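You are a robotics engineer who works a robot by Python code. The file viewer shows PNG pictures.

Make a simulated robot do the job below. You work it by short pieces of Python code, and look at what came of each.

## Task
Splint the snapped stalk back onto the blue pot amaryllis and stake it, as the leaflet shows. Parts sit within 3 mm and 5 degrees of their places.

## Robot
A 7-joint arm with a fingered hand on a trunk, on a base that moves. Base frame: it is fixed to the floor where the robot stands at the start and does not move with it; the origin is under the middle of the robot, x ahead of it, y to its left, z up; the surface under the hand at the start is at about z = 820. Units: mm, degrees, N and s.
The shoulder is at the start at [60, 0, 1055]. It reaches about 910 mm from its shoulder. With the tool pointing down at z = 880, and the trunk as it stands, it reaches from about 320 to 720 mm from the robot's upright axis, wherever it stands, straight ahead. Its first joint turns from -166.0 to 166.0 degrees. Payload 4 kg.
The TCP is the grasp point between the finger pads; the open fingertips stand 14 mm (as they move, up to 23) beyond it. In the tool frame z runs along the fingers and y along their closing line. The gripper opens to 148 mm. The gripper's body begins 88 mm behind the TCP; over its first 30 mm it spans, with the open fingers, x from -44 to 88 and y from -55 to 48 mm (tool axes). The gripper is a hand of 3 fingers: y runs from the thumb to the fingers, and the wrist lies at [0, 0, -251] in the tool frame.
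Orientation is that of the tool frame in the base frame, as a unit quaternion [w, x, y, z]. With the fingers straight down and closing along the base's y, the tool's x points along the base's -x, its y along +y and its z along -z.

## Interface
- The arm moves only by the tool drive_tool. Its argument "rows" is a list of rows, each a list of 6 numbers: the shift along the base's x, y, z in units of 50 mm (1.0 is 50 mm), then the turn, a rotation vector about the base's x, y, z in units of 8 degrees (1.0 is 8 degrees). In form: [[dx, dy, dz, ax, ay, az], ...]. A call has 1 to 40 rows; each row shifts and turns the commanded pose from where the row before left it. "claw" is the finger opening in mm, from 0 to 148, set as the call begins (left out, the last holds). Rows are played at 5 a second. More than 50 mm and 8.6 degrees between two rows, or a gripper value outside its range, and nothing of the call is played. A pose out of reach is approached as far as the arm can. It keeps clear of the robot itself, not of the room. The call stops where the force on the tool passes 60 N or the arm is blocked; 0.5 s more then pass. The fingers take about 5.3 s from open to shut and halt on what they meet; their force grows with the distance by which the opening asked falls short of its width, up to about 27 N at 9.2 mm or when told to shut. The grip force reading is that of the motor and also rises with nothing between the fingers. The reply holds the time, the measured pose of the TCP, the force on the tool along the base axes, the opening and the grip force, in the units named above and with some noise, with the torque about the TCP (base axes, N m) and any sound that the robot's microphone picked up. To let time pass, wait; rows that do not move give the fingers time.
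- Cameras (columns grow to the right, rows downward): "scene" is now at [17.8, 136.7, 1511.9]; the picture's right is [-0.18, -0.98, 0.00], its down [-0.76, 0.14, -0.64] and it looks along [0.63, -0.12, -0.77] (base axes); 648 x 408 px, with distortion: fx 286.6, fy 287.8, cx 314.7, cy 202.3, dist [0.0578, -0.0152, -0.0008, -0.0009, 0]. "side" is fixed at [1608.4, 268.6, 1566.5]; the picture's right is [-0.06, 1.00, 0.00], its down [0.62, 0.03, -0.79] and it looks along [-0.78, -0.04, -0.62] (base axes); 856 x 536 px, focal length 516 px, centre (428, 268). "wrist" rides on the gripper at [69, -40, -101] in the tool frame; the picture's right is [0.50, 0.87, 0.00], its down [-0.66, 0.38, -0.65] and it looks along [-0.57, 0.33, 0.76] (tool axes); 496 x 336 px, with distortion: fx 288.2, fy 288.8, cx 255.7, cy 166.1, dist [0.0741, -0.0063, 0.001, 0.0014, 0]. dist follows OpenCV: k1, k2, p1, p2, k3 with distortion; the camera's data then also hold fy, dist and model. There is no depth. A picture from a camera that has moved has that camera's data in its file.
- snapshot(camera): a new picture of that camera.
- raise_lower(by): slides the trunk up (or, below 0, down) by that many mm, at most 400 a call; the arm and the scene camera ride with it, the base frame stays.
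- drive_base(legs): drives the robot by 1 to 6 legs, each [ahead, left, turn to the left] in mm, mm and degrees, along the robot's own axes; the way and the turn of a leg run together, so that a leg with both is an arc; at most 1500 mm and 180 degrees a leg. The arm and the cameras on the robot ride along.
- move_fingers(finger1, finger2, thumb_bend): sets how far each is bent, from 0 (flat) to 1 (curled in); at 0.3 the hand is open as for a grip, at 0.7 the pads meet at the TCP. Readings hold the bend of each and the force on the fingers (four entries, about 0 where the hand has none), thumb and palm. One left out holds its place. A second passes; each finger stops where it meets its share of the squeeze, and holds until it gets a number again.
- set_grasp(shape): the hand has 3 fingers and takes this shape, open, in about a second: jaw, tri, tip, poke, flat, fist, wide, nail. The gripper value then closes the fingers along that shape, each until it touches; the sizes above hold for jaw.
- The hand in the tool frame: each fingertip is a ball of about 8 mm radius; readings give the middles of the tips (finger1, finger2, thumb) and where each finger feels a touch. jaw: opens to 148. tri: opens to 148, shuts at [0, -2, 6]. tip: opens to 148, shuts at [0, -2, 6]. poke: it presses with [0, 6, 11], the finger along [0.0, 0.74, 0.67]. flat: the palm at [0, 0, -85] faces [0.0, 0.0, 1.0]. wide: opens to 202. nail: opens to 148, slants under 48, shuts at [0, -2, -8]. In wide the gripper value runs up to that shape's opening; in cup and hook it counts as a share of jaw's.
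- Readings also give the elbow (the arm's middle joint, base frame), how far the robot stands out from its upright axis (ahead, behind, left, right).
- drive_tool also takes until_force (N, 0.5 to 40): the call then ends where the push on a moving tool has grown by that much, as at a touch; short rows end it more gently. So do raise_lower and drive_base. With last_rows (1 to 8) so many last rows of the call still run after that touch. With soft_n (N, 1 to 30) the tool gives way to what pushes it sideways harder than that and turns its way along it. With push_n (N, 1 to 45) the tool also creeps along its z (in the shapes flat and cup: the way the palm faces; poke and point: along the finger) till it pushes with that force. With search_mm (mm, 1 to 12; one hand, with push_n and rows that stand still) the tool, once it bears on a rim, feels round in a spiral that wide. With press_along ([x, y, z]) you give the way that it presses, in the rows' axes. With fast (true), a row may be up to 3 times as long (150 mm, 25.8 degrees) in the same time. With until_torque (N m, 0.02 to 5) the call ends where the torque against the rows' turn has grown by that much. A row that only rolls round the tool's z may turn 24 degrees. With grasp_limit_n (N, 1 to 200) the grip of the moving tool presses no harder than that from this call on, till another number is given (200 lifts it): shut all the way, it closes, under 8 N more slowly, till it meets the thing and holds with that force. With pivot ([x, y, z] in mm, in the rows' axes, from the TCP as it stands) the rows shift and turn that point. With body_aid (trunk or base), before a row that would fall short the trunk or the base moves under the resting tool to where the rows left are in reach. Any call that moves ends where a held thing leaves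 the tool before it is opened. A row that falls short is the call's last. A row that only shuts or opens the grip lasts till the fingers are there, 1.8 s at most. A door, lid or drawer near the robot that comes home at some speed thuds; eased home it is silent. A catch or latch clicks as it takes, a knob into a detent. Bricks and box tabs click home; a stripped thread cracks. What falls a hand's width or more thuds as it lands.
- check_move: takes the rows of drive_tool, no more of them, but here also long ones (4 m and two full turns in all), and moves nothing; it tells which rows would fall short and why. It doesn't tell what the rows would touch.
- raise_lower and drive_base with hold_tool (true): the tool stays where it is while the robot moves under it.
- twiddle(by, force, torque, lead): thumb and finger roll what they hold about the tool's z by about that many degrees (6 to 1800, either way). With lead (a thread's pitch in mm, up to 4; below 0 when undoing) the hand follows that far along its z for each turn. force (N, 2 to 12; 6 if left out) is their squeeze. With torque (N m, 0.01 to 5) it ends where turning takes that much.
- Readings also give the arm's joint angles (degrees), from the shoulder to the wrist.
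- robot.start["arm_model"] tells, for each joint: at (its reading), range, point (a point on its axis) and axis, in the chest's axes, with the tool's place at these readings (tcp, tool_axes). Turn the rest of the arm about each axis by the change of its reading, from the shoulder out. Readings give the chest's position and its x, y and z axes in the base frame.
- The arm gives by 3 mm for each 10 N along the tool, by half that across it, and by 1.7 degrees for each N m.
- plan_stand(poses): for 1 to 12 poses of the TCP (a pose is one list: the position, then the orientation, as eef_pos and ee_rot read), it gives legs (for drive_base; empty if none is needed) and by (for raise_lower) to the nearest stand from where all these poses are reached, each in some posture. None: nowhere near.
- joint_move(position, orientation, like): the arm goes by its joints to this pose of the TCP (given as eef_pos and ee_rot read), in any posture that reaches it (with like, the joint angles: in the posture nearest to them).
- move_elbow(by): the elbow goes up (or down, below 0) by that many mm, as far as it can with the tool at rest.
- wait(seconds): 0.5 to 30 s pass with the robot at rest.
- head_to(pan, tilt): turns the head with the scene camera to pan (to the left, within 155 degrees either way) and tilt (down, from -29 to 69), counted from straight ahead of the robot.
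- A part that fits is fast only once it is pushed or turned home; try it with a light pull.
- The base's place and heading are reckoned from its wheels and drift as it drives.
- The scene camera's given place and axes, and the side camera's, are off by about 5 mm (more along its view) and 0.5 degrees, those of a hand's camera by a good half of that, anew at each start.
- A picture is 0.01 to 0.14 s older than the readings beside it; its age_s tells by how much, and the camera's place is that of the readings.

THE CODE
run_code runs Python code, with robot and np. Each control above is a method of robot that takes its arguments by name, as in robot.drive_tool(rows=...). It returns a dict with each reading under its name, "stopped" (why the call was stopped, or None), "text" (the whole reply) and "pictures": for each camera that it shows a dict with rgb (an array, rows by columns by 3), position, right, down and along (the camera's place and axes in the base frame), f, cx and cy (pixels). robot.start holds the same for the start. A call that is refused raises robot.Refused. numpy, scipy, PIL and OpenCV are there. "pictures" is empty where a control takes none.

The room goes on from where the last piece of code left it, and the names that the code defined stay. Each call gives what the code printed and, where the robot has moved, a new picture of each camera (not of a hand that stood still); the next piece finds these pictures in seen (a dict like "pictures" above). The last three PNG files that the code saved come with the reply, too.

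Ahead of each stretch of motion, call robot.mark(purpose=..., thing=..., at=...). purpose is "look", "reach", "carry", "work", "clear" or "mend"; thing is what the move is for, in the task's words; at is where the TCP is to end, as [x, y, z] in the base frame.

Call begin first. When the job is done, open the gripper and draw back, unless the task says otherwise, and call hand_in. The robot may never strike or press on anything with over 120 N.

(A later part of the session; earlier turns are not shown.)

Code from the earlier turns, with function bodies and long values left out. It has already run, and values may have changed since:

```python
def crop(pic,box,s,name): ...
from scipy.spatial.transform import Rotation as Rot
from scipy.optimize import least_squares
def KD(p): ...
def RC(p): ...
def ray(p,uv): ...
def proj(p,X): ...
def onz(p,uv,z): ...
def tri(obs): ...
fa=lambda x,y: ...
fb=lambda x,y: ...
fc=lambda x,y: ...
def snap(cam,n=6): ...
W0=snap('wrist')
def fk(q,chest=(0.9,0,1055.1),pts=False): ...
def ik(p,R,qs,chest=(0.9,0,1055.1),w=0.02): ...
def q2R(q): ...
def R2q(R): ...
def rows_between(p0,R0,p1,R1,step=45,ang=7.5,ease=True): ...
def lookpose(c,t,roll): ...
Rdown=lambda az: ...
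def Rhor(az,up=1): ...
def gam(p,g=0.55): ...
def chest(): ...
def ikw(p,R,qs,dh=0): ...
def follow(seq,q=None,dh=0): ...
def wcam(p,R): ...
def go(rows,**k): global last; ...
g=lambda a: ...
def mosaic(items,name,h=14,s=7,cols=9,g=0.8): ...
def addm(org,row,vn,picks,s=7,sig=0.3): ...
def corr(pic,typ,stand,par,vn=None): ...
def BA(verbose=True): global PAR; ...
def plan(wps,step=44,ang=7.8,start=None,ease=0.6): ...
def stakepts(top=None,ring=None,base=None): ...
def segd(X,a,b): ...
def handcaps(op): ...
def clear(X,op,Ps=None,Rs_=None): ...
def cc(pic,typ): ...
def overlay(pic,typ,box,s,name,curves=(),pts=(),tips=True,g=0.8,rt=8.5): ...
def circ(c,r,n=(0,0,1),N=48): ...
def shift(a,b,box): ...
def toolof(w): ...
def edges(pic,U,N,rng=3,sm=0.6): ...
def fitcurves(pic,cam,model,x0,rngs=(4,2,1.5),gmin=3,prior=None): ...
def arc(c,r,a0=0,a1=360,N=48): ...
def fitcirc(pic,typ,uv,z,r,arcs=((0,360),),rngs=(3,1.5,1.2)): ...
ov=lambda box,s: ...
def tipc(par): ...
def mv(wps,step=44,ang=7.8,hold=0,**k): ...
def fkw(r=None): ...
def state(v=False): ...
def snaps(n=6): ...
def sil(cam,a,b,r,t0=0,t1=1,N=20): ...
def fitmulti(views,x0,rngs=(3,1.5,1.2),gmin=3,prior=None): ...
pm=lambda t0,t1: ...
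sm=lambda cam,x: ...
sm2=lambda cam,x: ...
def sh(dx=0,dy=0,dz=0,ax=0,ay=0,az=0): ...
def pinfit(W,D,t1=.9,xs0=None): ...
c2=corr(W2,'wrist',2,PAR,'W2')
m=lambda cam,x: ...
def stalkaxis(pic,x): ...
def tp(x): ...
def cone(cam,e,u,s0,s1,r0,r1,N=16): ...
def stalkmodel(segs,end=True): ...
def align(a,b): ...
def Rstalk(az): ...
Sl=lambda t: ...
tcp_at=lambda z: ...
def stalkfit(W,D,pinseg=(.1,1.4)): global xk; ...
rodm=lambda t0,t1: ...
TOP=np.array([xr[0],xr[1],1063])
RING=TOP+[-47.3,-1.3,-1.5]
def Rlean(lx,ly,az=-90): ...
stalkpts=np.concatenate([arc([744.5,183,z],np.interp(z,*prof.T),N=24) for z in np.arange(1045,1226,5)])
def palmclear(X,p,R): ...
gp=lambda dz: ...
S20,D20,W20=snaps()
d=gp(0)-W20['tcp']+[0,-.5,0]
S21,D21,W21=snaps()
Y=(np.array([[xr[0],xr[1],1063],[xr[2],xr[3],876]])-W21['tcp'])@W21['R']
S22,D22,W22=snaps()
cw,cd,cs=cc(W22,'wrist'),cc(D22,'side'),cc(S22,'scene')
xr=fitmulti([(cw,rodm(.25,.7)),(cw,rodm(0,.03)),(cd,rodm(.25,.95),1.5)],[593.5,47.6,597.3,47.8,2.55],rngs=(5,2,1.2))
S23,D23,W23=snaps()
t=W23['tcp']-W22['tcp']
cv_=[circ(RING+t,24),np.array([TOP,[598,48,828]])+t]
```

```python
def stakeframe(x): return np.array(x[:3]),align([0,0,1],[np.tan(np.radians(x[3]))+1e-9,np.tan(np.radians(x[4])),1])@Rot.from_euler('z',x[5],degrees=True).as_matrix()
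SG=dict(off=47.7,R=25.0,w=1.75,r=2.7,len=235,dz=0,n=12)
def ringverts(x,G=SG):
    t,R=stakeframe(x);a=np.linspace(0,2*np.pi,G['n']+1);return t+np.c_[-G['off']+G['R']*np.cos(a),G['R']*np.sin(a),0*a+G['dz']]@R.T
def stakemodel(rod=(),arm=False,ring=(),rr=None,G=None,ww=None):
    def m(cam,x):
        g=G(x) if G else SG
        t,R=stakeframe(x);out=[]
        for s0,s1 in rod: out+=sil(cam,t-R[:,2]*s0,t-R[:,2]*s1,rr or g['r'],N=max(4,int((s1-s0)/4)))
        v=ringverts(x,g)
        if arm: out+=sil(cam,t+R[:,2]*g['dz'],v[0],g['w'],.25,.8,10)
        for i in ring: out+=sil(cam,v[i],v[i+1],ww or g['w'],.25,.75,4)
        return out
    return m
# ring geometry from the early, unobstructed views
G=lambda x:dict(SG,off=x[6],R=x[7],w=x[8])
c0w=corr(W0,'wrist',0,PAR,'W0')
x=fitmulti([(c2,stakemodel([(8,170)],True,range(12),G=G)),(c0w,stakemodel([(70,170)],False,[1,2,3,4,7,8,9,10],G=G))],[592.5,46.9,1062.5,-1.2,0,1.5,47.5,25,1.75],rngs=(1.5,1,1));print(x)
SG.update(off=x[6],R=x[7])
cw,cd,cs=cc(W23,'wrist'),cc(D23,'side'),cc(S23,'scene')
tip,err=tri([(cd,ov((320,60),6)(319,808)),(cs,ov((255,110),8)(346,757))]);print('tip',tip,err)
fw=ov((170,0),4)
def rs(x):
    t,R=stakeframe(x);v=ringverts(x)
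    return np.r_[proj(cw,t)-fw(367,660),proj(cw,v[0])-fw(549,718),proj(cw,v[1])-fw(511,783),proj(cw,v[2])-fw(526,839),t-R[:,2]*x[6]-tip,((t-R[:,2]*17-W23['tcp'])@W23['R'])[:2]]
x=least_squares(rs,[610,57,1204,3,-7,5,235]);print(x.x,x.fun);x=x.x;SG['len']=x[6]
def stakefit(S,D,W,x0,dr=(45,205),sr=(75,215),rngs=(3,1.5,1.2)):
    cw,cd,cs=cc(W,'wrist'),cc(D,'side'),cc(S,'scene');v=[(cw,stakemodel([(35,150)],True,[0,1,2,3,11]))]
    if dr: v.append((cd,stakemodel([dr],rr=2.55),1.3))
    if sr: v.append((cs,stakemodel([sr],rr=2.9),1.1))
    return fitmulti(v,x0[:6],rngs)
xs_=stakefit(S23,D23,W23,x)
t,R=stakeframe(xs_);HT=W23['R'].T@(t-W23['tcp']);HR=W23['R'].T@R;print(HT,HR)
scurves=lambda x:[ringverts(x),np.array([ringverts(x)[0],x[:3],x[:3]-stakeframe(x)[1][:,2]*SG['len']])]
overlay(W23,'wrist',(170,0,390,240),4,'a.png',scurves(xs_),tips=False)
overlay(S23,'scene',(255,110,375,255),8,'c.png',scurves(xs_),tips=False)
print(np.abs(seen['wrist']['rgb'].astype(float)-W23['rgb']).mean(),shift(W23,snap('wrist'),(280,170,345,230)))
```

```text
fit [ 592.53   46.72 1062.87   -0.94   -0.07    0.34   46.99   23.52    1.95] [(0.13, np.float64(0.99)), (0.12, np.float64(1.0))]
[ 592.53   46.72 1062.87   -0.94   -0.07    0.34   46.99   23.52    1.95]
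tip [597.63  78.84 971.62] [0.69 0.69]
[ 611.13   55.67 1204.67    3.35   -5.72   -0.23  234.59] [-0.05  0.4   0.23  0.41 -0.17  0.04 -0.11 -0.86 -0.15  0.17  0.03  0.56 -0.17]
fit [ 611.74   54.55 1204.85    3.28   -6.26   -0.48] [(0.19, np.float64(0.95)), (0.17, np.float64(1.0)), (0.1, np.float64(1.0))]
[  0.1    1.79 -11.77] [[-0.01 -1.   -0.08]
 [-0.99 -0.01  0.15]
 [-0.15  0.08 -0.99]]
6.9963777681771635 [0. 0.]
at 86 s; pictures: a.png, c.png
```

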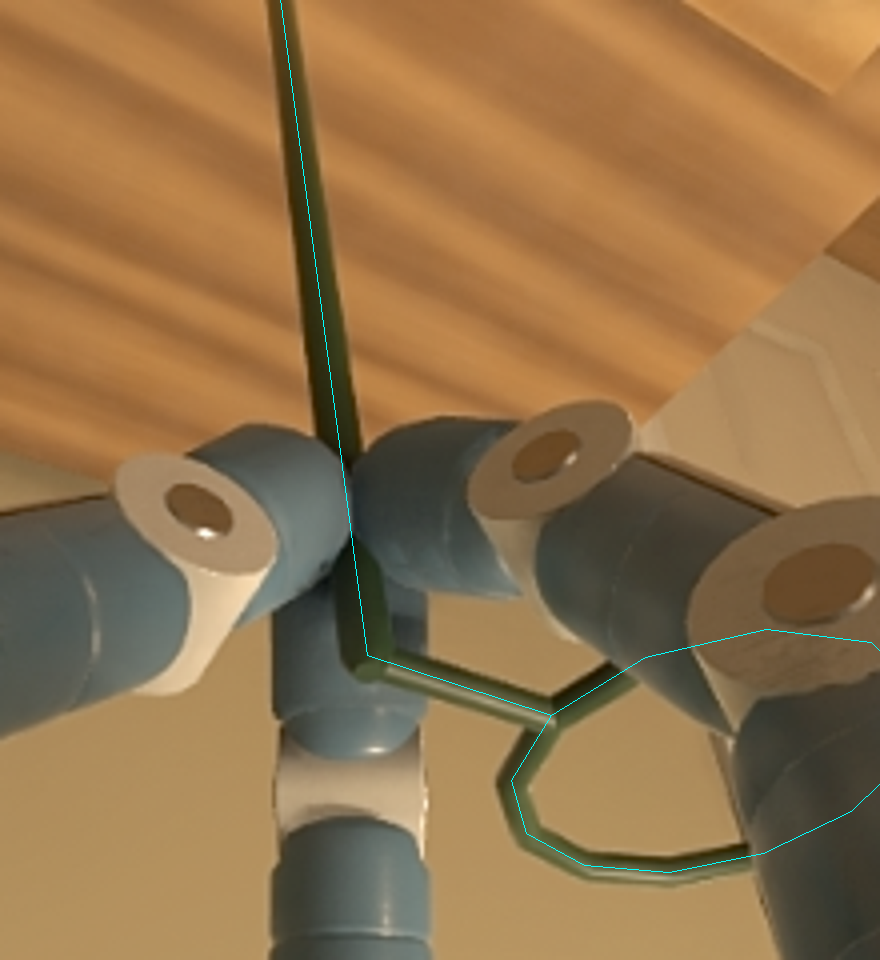

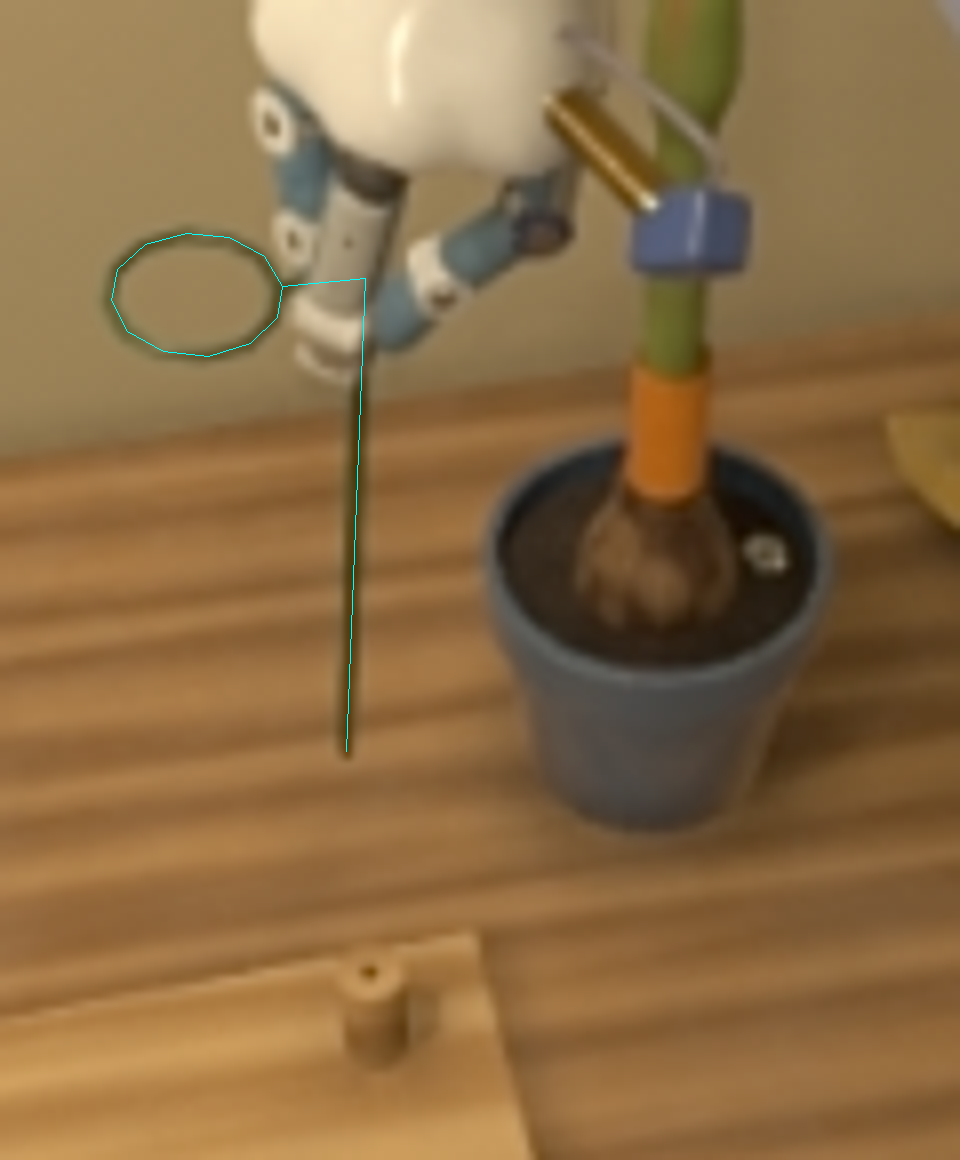

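```python
bt,err=tri([(cd,ov((320,60),6)(553,314)),(cs,(343.6,97.5))]);print('bud tip',bt,err)
budm=lambda cam,x:cone(cam,np.array([x[0],x[1],1019.5]),np.array([0,0,1.]),150,157,x[2],x[2])
xb=fitmulti([(cd,budm),(cs,budm)],[744,183,15.8],rngs=(1.5,1.2,1))
def toolfor(x): 
    t,R=stakeframe(x);Rt=R@HR.T;return t-Rt@HT,Rt
def ringat(c,tx,ty,yaw=0):
    _,R=stakeframe([0,0,0,tx,ty,yaw]);return np.r_[np.array(c)+R[:,0]*SG['off'],tx,ty,yaw]
pc,Rc=state()
wp=[toolfor([700,75,1228,3,-6.2,0]),toolfor([783,115,1238,2.3,-6.2,0]),toolfor(ringat([744,183,1239],2,-6.2))]
rows=plan(wp,step=20,ease=.4)
print(len(rows),clear(stalkpts,2).min(),[round(min(segd(stalkpts,p+R@HT,p+R@(HT-235*HR[:,2])))) for p,R in zip(plan.P,plan.R)])
follow([(pc,Rc)]+wp+[toolfor(ringat([744,183,1195],0,-2)),toolfor(ringat([744,183,1175],0,0))])
ck=robot.check_move(rows=rows)['text'];print(ck)
if ck.startswith('every'): go(rows+[sh(),sh()])
S24,D24,W24=snaps()
def guess(W):
    R=W['R']@HR;z=R[:,2];x=np.r_[W['tcp']+W['R']@HT,np.degrees(np.arctan(z[:2]/z[2])),0];Z=stakeframe(x)[1].T@R;x[5]=np.degrees(np.arctan2(Z[1,0],Z[0,0]));return x
x=guess(W24);print(x)
overlay(W24,'wrist',(170,0,430,240),4,'a.png',scurves(x),[[744,183,1224]],tips=False)
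overlay(D24,'side',(375,70,460,280),6,'b.png',scurves(x),tips=False)
overlay(S24,'scene',(315,60,395,200),8,'c.png',scurves(x),tips=False)
```

```text
bud tip [ 746.91  184.04 1225.19] [0.64 0.64]
fit [743.82 183.74  16.1 ] [(0.06, np.float64(1.0)), (0.13, np.float64(1.0))]
15 26.0 [167, 161, 146, 130, 115, 100, 85, 71, 59, 52, 47, 40, 31, 27, 28, 29]
[ 699.   77. 1216.] [-0.2   0.18 -0.96] [   9.   15.    2.   84.   13.   73. -102.] 0.0
[ 783.  117. 1226.] [-0.19  0.19 -0.96] [  16.   26.   -1.   65.   14.   82. -109.] 0.0
[ 791.  185. 1226.] [-0.18  0.19 -0.97] [  14.   45.   -1.   34.   14.   94. -105.] 0.0
[ 791.  184. 1183.] [-0.15  0.11 -0.98] [  13.   46.   -2.   38.   11.   92. -105.] 0.0
[ 791.  184. 1163.] [-0.15  0.08 -0.99] [  12.   48.   -2.   38.   11.   91. -105.] 0.0
every row is in reach
fingertips at the last pose, as now bent (base frame): [[788.0, 179.0, 1219.0], [789.0, 192.0, 1222.0], [801.0, 187.0, 1218.0]]
clock: 89.8 | eef_pos: [794.0, 186.8, 1225.2] | ee_rot: [-0.002, 0.705, -0.697, -0.132] | contact_force: [0.7, 0.7, -0.6] | mean force: [-0.13, -0.28, -0.08] | ft_torque: [0.03, 0.0, 0.0] | grip_width: 1.1 | grip_force: 14.1 | bend: [0.7, 0.71, 0.69] | finger forces: [14.7, 9.4, 0.0, 0.0, 14.4, 0.1] | fingertips: [[8.3, 4.0, 6.1], [-6.2, 3.1, 5.5], [0.2, -8.1, 7.5]] | touch: [[3.5, 1.2, 6.1], [-1.3, 0.4, 5.2], [1.5, -2.7, 5.8]] | joint angles: [14.9, 44.8, 0.0, 33.9, 13.2, 93.8, -105.2] | elbow: [753.3, -157.6, 1369.7] | joints allow a turn about the tool's z of: [280.0, -70.0] | stops so far: 1
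cam [ 792.88  186.5  1223.89] eef [ 794.   186.8 1225.2] fk [ 793.98  184.81 1224.8 ]
[ 794.02  183.72 1236.31    2.01   -6.2     0.27]
at 90 s; pictures: scene, wrist, side, a.png, b.png, c.png
```

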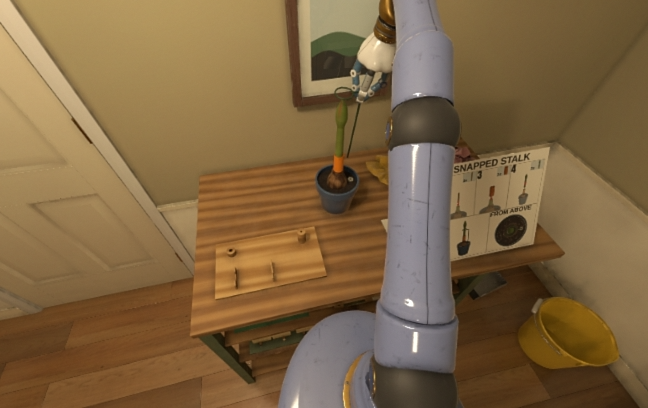

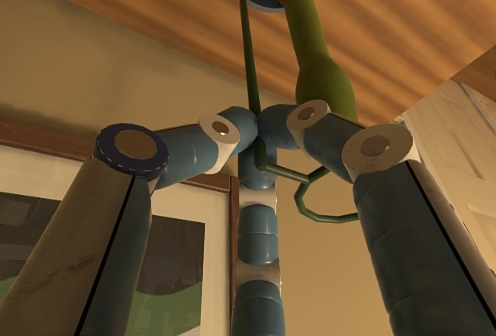

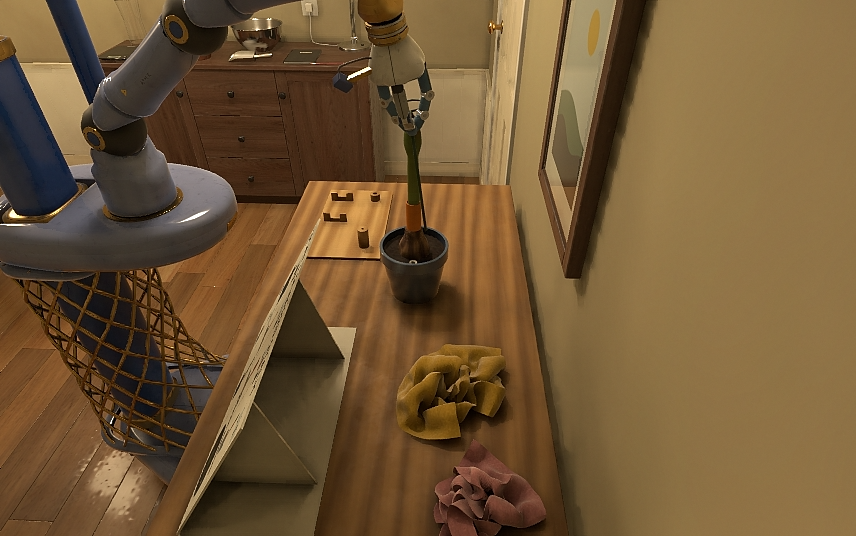

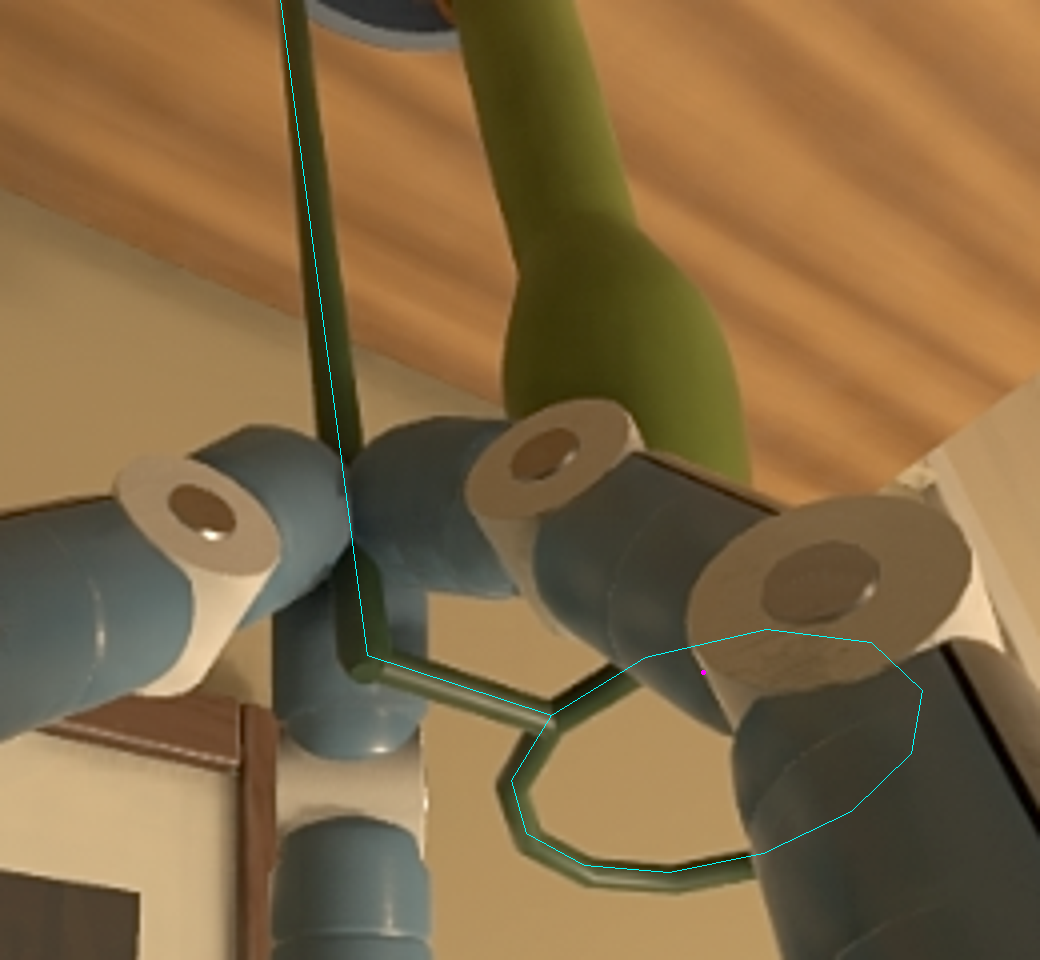

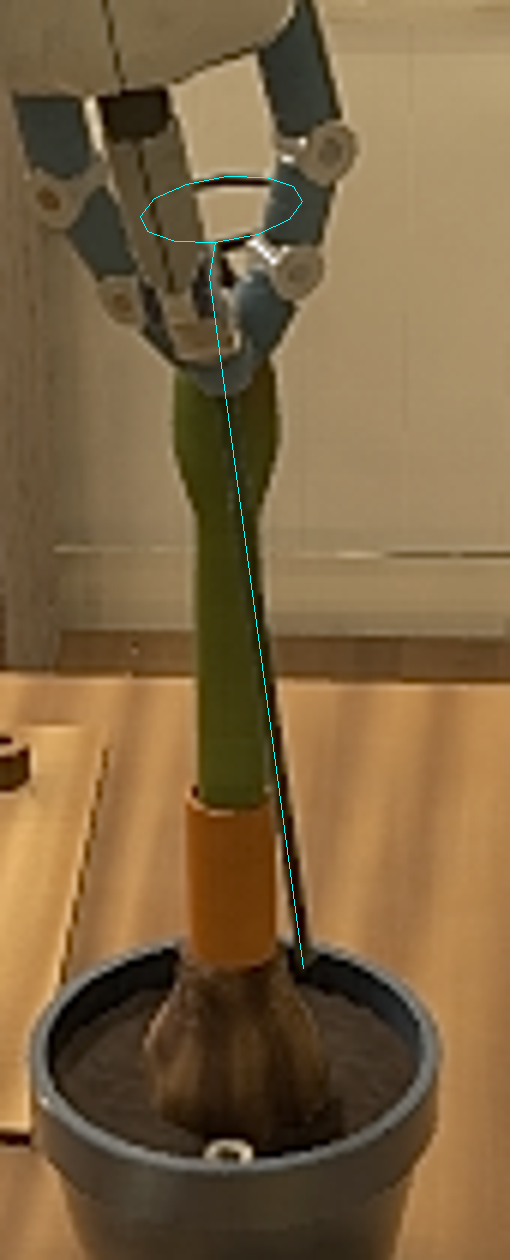

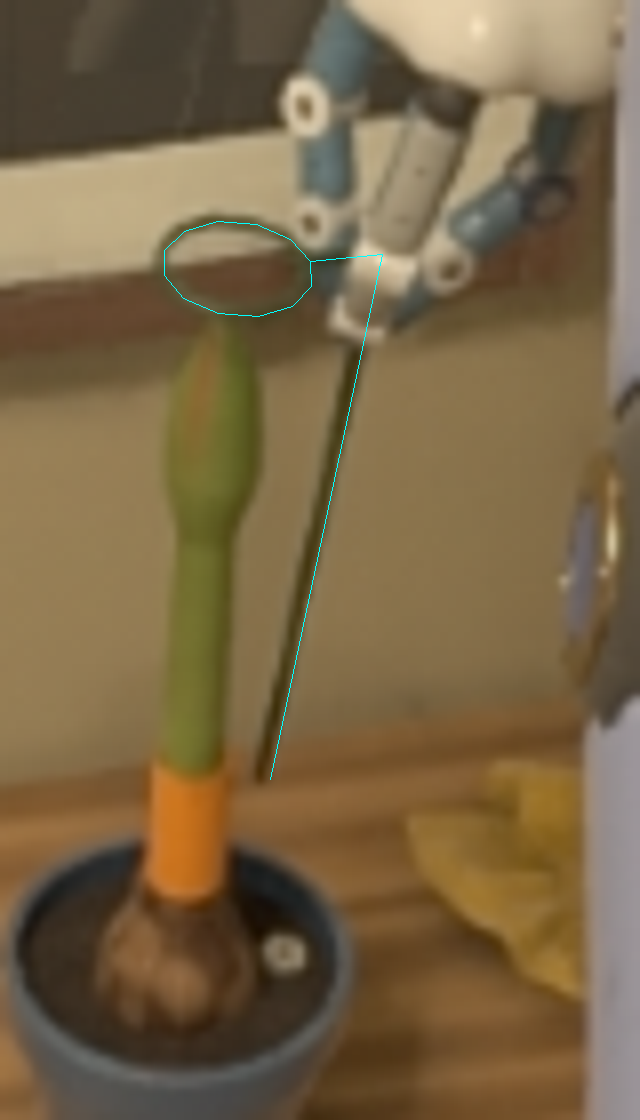

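```python
def stakefit(S,D,W,x0,dr=(45,205),sr=(75,215),rngs=(3,1.5,1.2),sring=()):
    global HT,HR
    cw,cd,cs=cc(W,'wrist'),cc(D,'side'),cc(S,'scene');mw=stakemodel([(35,170)],True,[0,1,2,3,11],ww=1.9)
    v=[(cw,lambda cam,x:mw(cam,np.r_[x[:3]+x[6:9],x[3:6]]))]
    if dr: v.append((cd,stakemodel([dr],rr=2.55),1.3))
    if sr: v.append((cs,stakemodel([sr],rr=2.9),1.1))
    x=fitmulti(v,np.r_[x0[:6],guess(W)[:3]-x0[:3]],rngs,prior=lambda x:x[6:9]*.25,gmin=2)
    t,R=stakeframe(x);HT=W['R'].T@(t+x[6:9]-W['tcp']);HR=W['R'].T@R
    print('ring',t-R[:,0]*SG['off'],'tip',t-R[:,2]*SG['len'],'HT',HT,HR[:,2]);return x
x=stakefit(S24,D24,W24,guess(W24)+[-1.2,1.5,0,.3,0,0],dr=(170,222),sr=(60,225))
wp=[toolfor(ringat([744.3,183.2,1210],.6,-3.2)),toolfor(ringat([744.3,183.2,1186],0,-.4)),toolfor(ringat([744.3,183.2,1177],0,0))]
rows=plan(wp,step=6,ang=1,ease=.5);ck=robot.check_move(rows=rows)['text'];print(len(rows),ck)
if ck.startswith('every') and abs(x[3]-2.2)<1 and abs(x[4]+6.2)<1: go(rows+[sh(),sh()],until_force=3)
S25,D25,W25=snaps();x=guess(W25);print(x)
overlay(W25,'wrist',(170,0,430,336),3,'a.png',scurves(x),[[744,183,1224]],tips=False)
overlay(D25,'side',(385,130,445,280),9,'b.png',[],[x[:3]-stakeframe(x)[1][:,2]*SG['len']],tips=False,g=.6)
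overlay(S25,'scene',(320,85,385,195),11,'c.png',[],[x[:3]-stakeframe(x)[1][:,2]*SG['len']],tips=False,g=.6)
```

```text
fit [ 793.19  184.21 1236.82    2.93   -6.08    0.86    1.11   -0.31   -0.06] [(0.1, np.float64(0.98)), (0.18, np.float64(1.0)), (0.06, np.float64(1.0))]
ring [ 746.27  183.39 1239.14] tip [ 781.26  209.02 1003.85] HT [ -0.17   1.59 -12.23] [-0.08  0.13 -0.99]
11 every row is in reach
fingertips at the last pose, as now bent (base frame): [[786.0, 176.0, 1159.0], [787.0, 190.0, 1161.0], [798.0, 184.0, 1159.0]]
clock: 93.3 | eef_pos: [790.3, 184.6, 1166.4] | ee_rot: [-0.018, -0.701, 0.709, 0.075] | contact_force: [0.0, 0.2, -0.1] | mean force: [-0.05, 0.43, -0.4] | ft_torque: [-0.05, 0.02, 0.0] | grip_width: 0.6 | grip_force: 14.2 | bend: [0.7, 0.7, 0.7] | finger forces: [14.3, 9.0, 0.0, 0.1, 14.1, 0.1] | fingertips: [[6.4, 3.9, 5.8], [-5.7, 4.3, 5.0], [0.2, -8.1, 7.5]] | touch: [[3.5, 0.4, 6.2], [-1.9, 1.1, 5.4], [0.9, -3.7, 5.4]] | joint angles: [12.1, 47.2, -1.6, 39.2, 9.6, 90.9, -103.7] | elbow: [742.0, -148.4, 1355.7] | joints allow a turn about the tool's z of: [290.0, -70.0] | stops so far: 1
cam [ 789.    185.   1165.12] eef [ 790.3  184.6 1166.4] fk [ 790.53  183.56 1165.59]
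[ 789.96  183.57 1178.01   -0.13    0.12   -0.13]
at 93 s; pictures: scene, wrist, side, a.png, b.png, c.png
```

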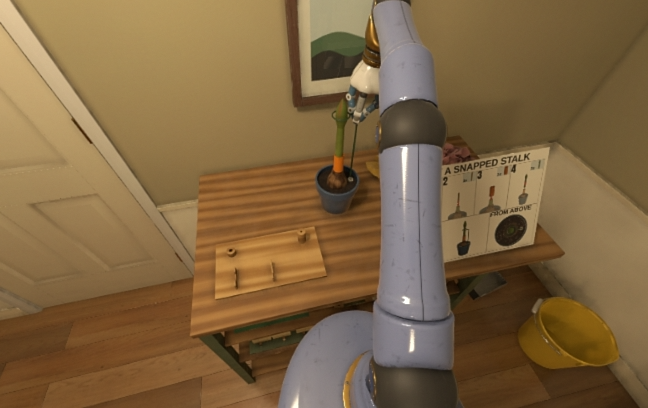

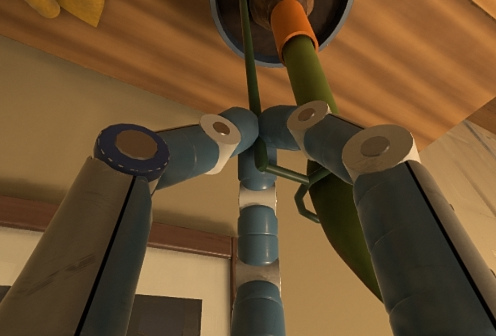

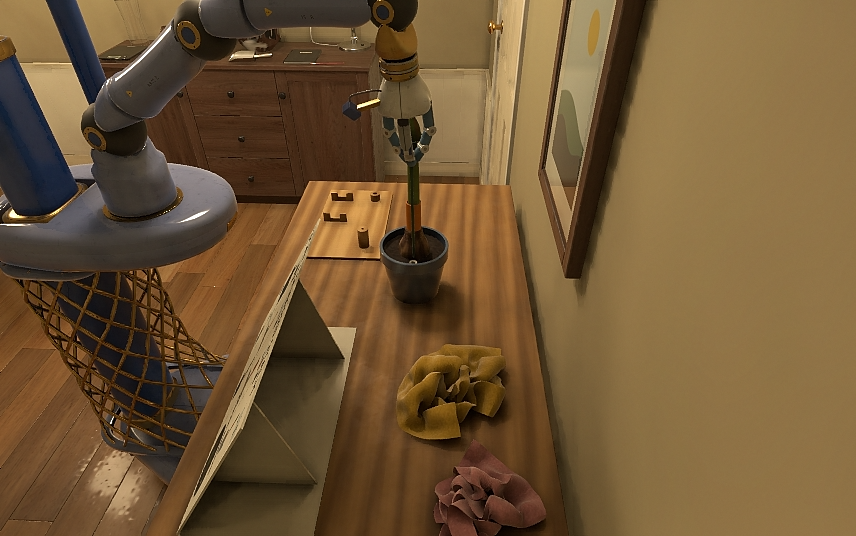

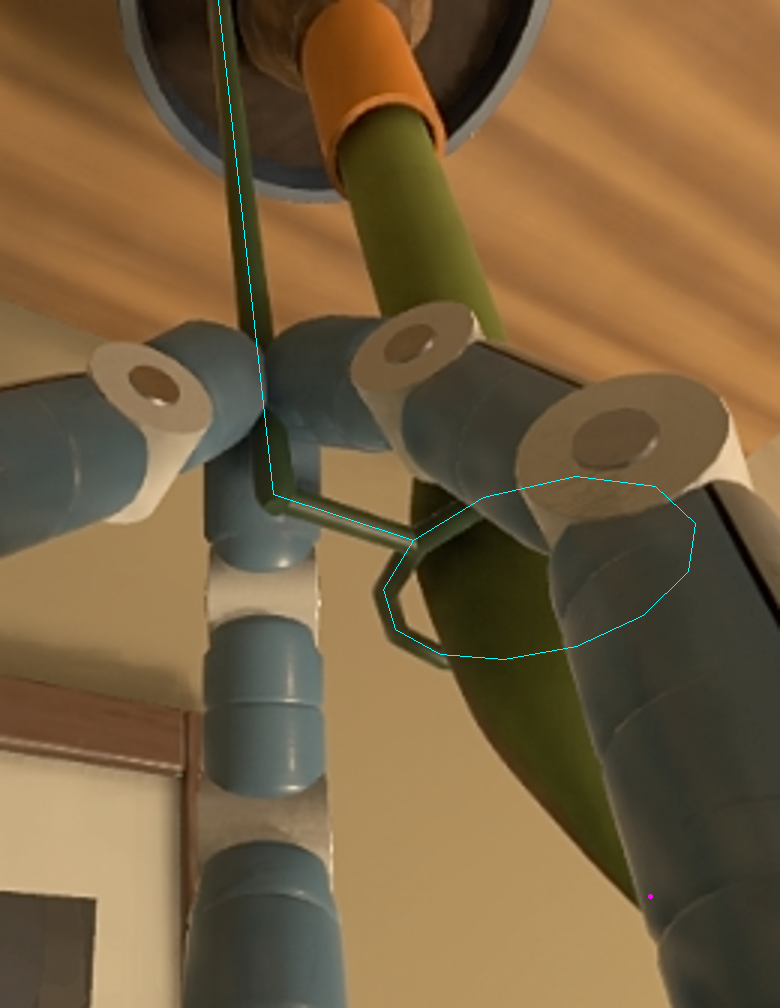

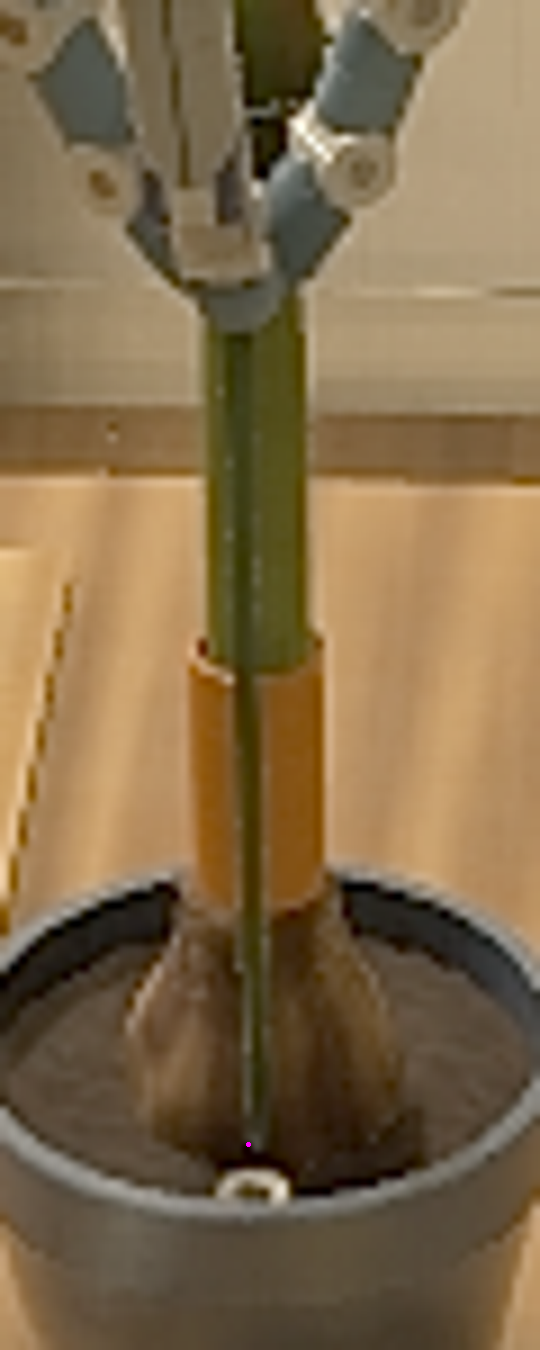

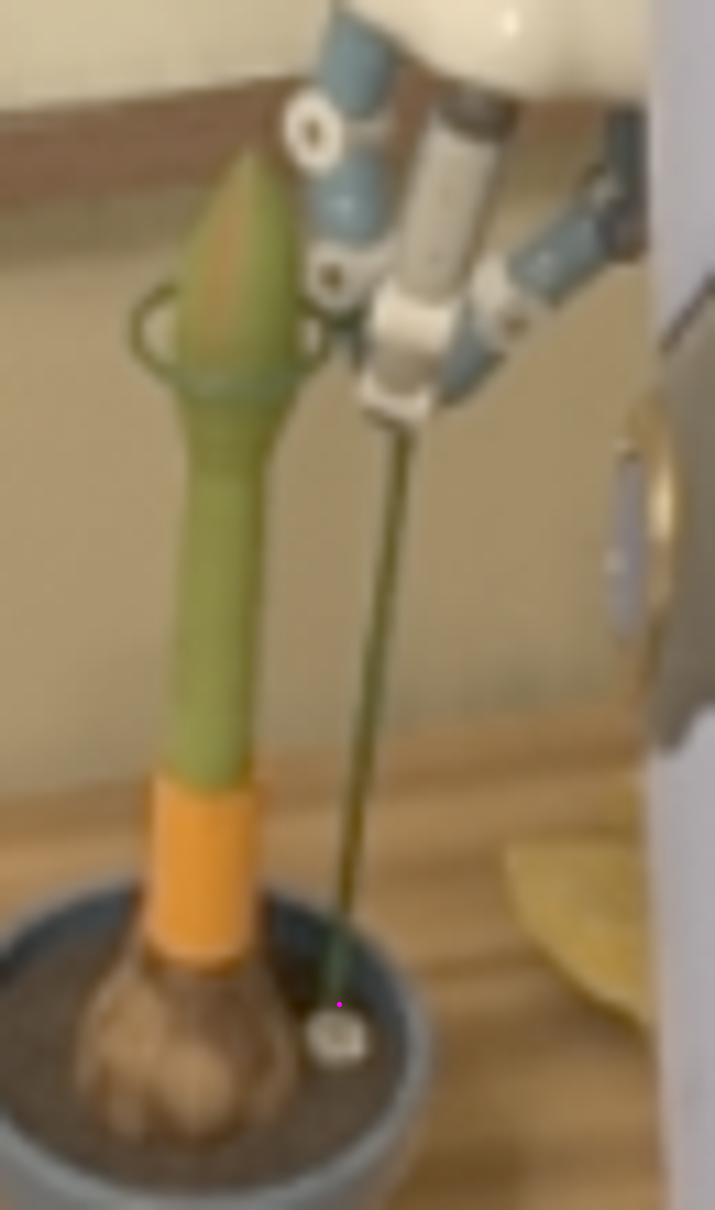

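```python
def sockfit(S,D):
    cd,cs=cc(D,'side'),cc(S,'scene')
    x=fitmulti([(cd,lambda cam,x:[arc(x[:3],x[3],85,135,8),arc(x[:3],x[3],225,275,8)],1),(cs,lambda cam,x:[arc(x[:3],x[4],130,370,24)],1)],[790.3,183.6,929,7.7,8.2],rngs=(1,1,1),prior=lambda x:[(x[2]-929)*.3]);return x[:3]
x=stakefit(S25,D25,W25,guess(W25)+[0,.5,0,.6,-.4,0,],dr=(112,160),sr=(55,195));so=sockfit(S25,D25)
print(tri([(cc(D25,'side'),(412.7,262.2)),(cc(S25,'scene'),(350.1,178.9))]))
t,R=stakeframe(x);print('offset',so-(t-R[:,2]*SG['len']))
cw=cc(W25,'wrist');print('rim in wrist',fitcurves(W25,cw,lambda x:[arc(x[:3],x[3],45,70),arc(x[:3],x[3],85,115),arc(x[:3],x[3],155,190)],[743,183.5,938,67.4],(4,2,1.2),prior=lambda x:[x[2]-938]))
overlay(D25,'side',(398,195,430,272),14,'b.png',scurves(x)+[circ(so,7.7)],tips=False,g=.6)
overlay(S25,'scene',(335,140,370,190),20,'c.png',scurves(x)+[circ(so,7.7)],tips=False,g=.6)
```

```text
fit [ 789.16  184.25 1179.32    0.05   -0.14   -0.69    1.44   -1.97   -0.  ] [(0.2, np.float64(0.89)), (0.07, np.float64(1.0)), (0.09, np.float64(1.0))]
ring [ 742.18  184.82 1179.35] tip [788.98 184.82 944.72] HT [  1.     1.11 -13.71] [-0.08  0.13 -0.99]
fit [790.96 183.66 929.15   8.39   8.98] [(0.11, np.float64(1.0)), (0.12, np.float64(1.0))]
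(array([790.81, 183.65, 929.2 ]), array([0.63, 0.63]))
offset [  1.98  -1.16 -15.57]
rim in wrist (array([742.18, 184.05, 938.  ,  66.75]), 0.06, np.float64(0.94))
at 93 s; pictures: b.png, c.png
```

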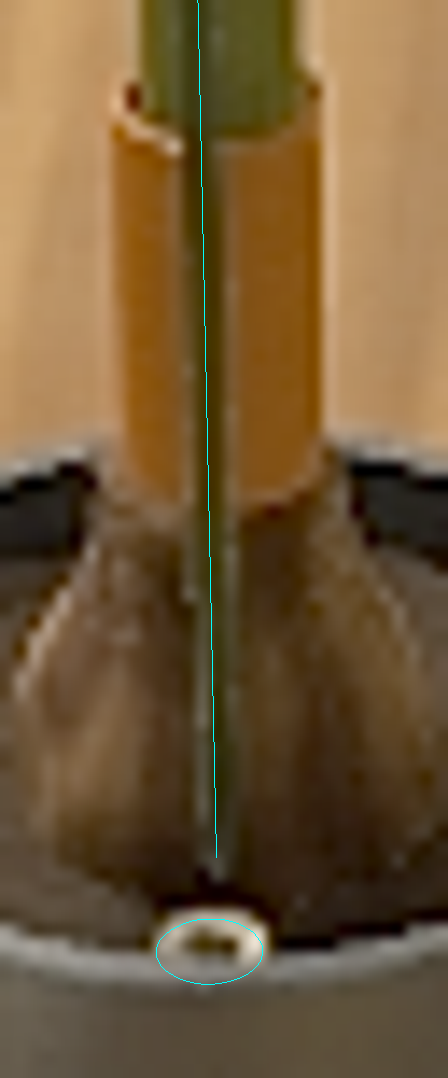

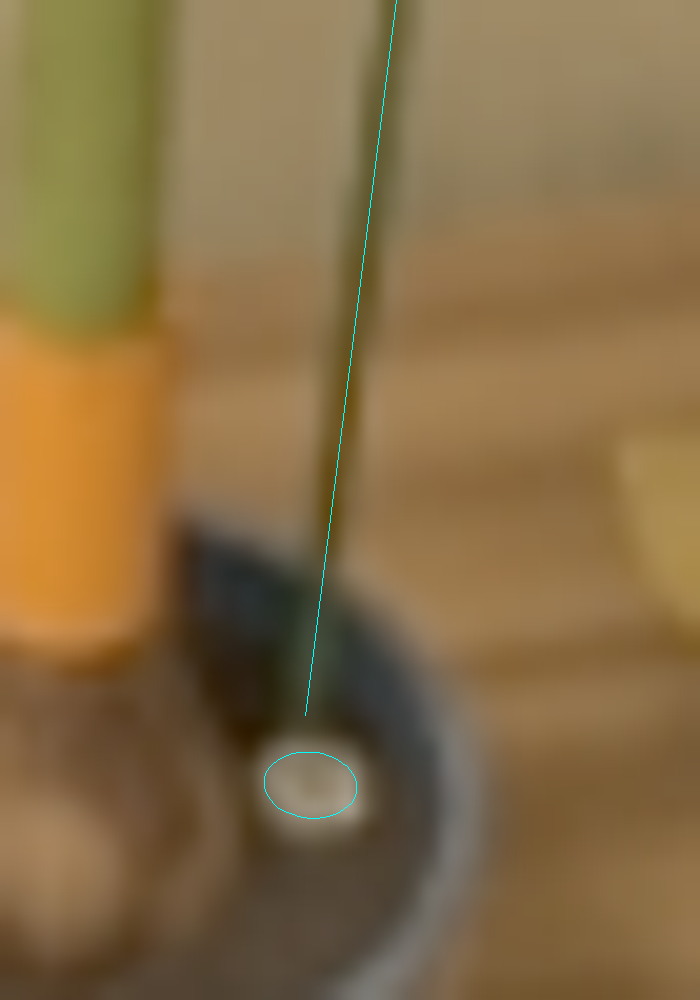

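```python
go([sh(.6,-.3,-2),sh(.7,-.3,-3),sh(.5,-.2,-2.5),sh(dz=-1.5),sh()])
S26,D26,W26=snaps()
x=stakefit(S26,D26,W26,x[:6]+[1.8,-.8,-9,0,0,0],dr=(104,152),sr=(55,187));so=sockfit(S25,D25)
t,R=stakeframe(x);print('offset',so-(t-R[:,2]*SG['len']))
overlay(D26,'side',(398,215,430,272),16,'b.png',[],[t-R[:,2]*SG['len']],tips=False,g=.6)
overlay(S26,'scene',(335,150,370,190),20,'c.png',[],[t-R[:,2]*SG['len']],tips=False,g=.6)
```

```text
clock: 94.8 | eef_pos: [793.9, 183.9, 1155.7] | ee_rot: [-0.018, -0.701, 0.709, 0.075] | contact_force: [0.2, 0.0, -0.7] | ft_torque: [0.02, -0.02, 0.0] | grip_width: 0.5 | grip_force: 14.1 | bend: [0.7, 0.7, 0.7] | finger forces: [14.7, 9.2, 0.0, 0.0, 14.4, 0.0] | fingertips: [[6.4, 3.9, 5.8], [-5.7, 4.3, 5.0], [0.2, -8.1, 7.5]] | touch: [[2.6, 0.9, 6.3], [-1.7, 0.3, 5.1], [1.0, -2.4, 5.7]] | joint angles: [12.3, 46.6, -1.6, 41.9, 9.5, 88.9, -104.2] | elbow: [744.5, -146.0, 1359.1] | joints allow a turn about the tool's z of: [290.0, -70.0] | stops so far: 1
cam [ 791.43  184.88 1156.68] eef [ 793.9  183.9 1155.7] fk [ 793.18  182.43 1156.51]
fit [ 791.08  183.68 1169.6     0.47    0.13   -0.65    2.32   -1.66   -0.  ] [(0.19, np.float64(0.9)), (0.3, np.float64(1.0)), (0.09, np.float64(0.98))]
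ring [ 744.1   184.22 1169.98] tip [789.17 183.15 935.01] HT [  0.65   1.17 -13.35] [-0.08  0.12 -0.99]
fit [790.96 183.66 929.15   8.39   8.98] [(0.11, np.float64(1.0)), (0.12, np.float64(1.0))]
offset [ 1.79  0.51 -5.85]
at 95 s; pictures: scene, wrist, side, b.png, c.png
```

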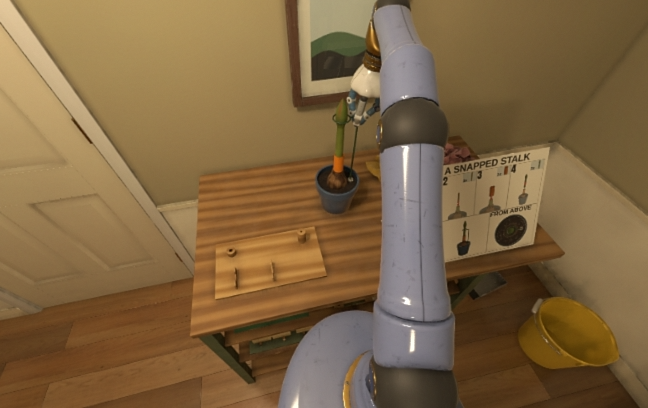

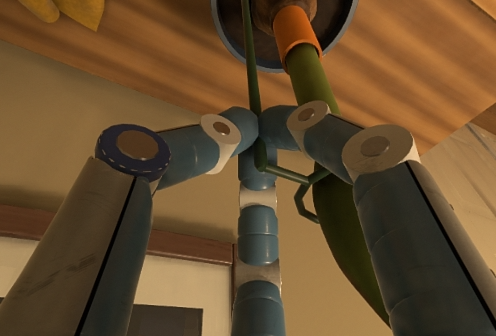

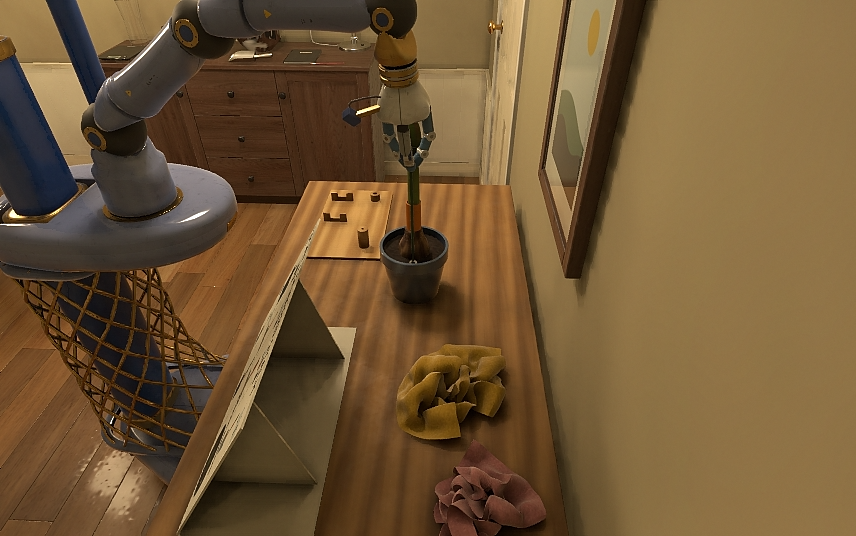

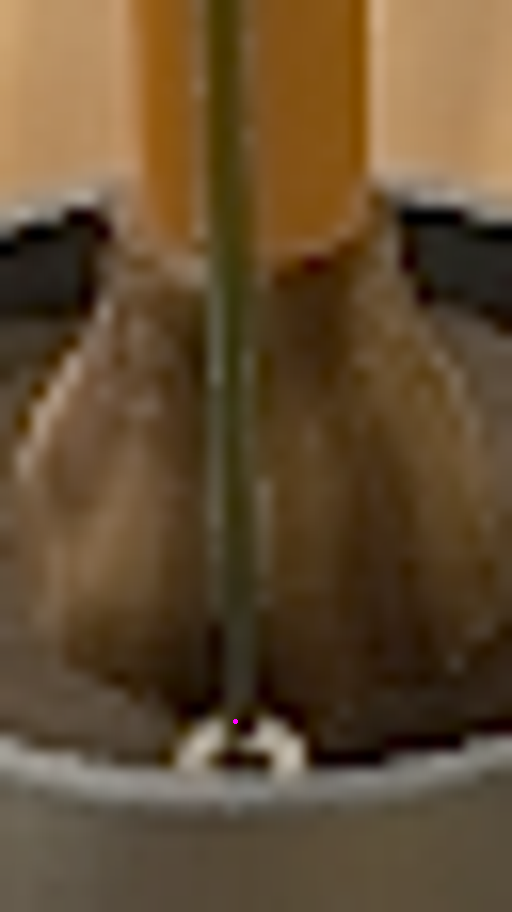

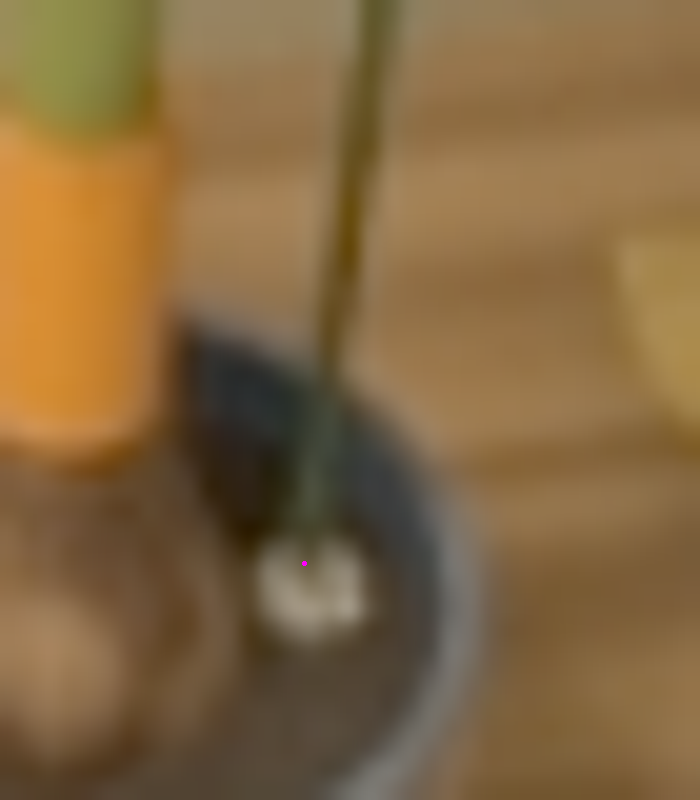

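```python
go([sh(1.0,.1,-.3),sh(.9,.05,-.9)]+[sh(dz=-2)]*3+[sh(dz=-2.5)]*7,until_force=2.5)
S27,D27,W27=snaps()
x=stakefit(S27,D27,W27,np.r_[x[:3]+W27['tcp']-W26['tcp'],x[3:6]],dr=(82,128),sr=(55,165))
t,R=stakeframe(x);print('at socket level',t-R[:,2]*(t[2]-929))
overlay(D27,'side',(398,215,430,272),16,'b.png',tips=False,g=.6)
overlay(S27,'scene',(320,85,385,195),11,'c.png',tips=False,g=.6)
overlay(W27,'wrist',(170,0,430,336),3,'a.png',scurves(np.r_[x[:3]+x[6:],x[3:6]]),tips=False)
```

```text
clock: 97.7 | eef_pos: [792.1, 183.7, 1132.5] | ee_rot: [-0.018, -0.701, 0.709, 0.075] | contact_force: [-0.2, 0.7, -0.1] | ft_torque: [0.01, -0.04, 0.02] | grip_width: 1.2 | grip_force: 14.2 | bend: [0.7, 0.7, 0.7] | finger forces: [14.6, 9.0, 0.1, 0.1, 13.8, 0.0] | fingertips: [[6.4, 3.9, 5.8], [-7.5, 3.2, 4.9], [0.2, -8.1, 7.5]] | touch: [[2.4, 1.0, 6.0], [-2.8, 0.6, 4.5], [0.9, -3.2, 6.3]] | joint angles: [12.4, 45.9, -1.4, 47.4, 9.5, 84.2, -105.0] | elbow: [741.0, -153.2, 1361.6] | joints allow a turn about the tool's z of: [290.0, -70.0] | stops so far: 1
cam [ 793.57  183.35 1132.07] eef [ 792.1  183.7 1132.5] fk [ 793.52  182.29 1132.78]
fit [ 792.38  183.55 1145.86    0.19    0.31   -0.57    1.18   -1.93    0.  ] [(0.2, np.float64(0.92)), (0.09, np.float64(1.0)), (0.1, np.float64(1.0))]
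ring [ 745.39  184.01 1146.01] tip [791.6  182.29 911.27] HT [  0.42   1.27 -13.44] [-0.08  0.13 -0.99]
at socket level [791.66 182.38 929.  ]
at 98 s; pictures: scene, wrist, side, b.png, c.png, a.png
```

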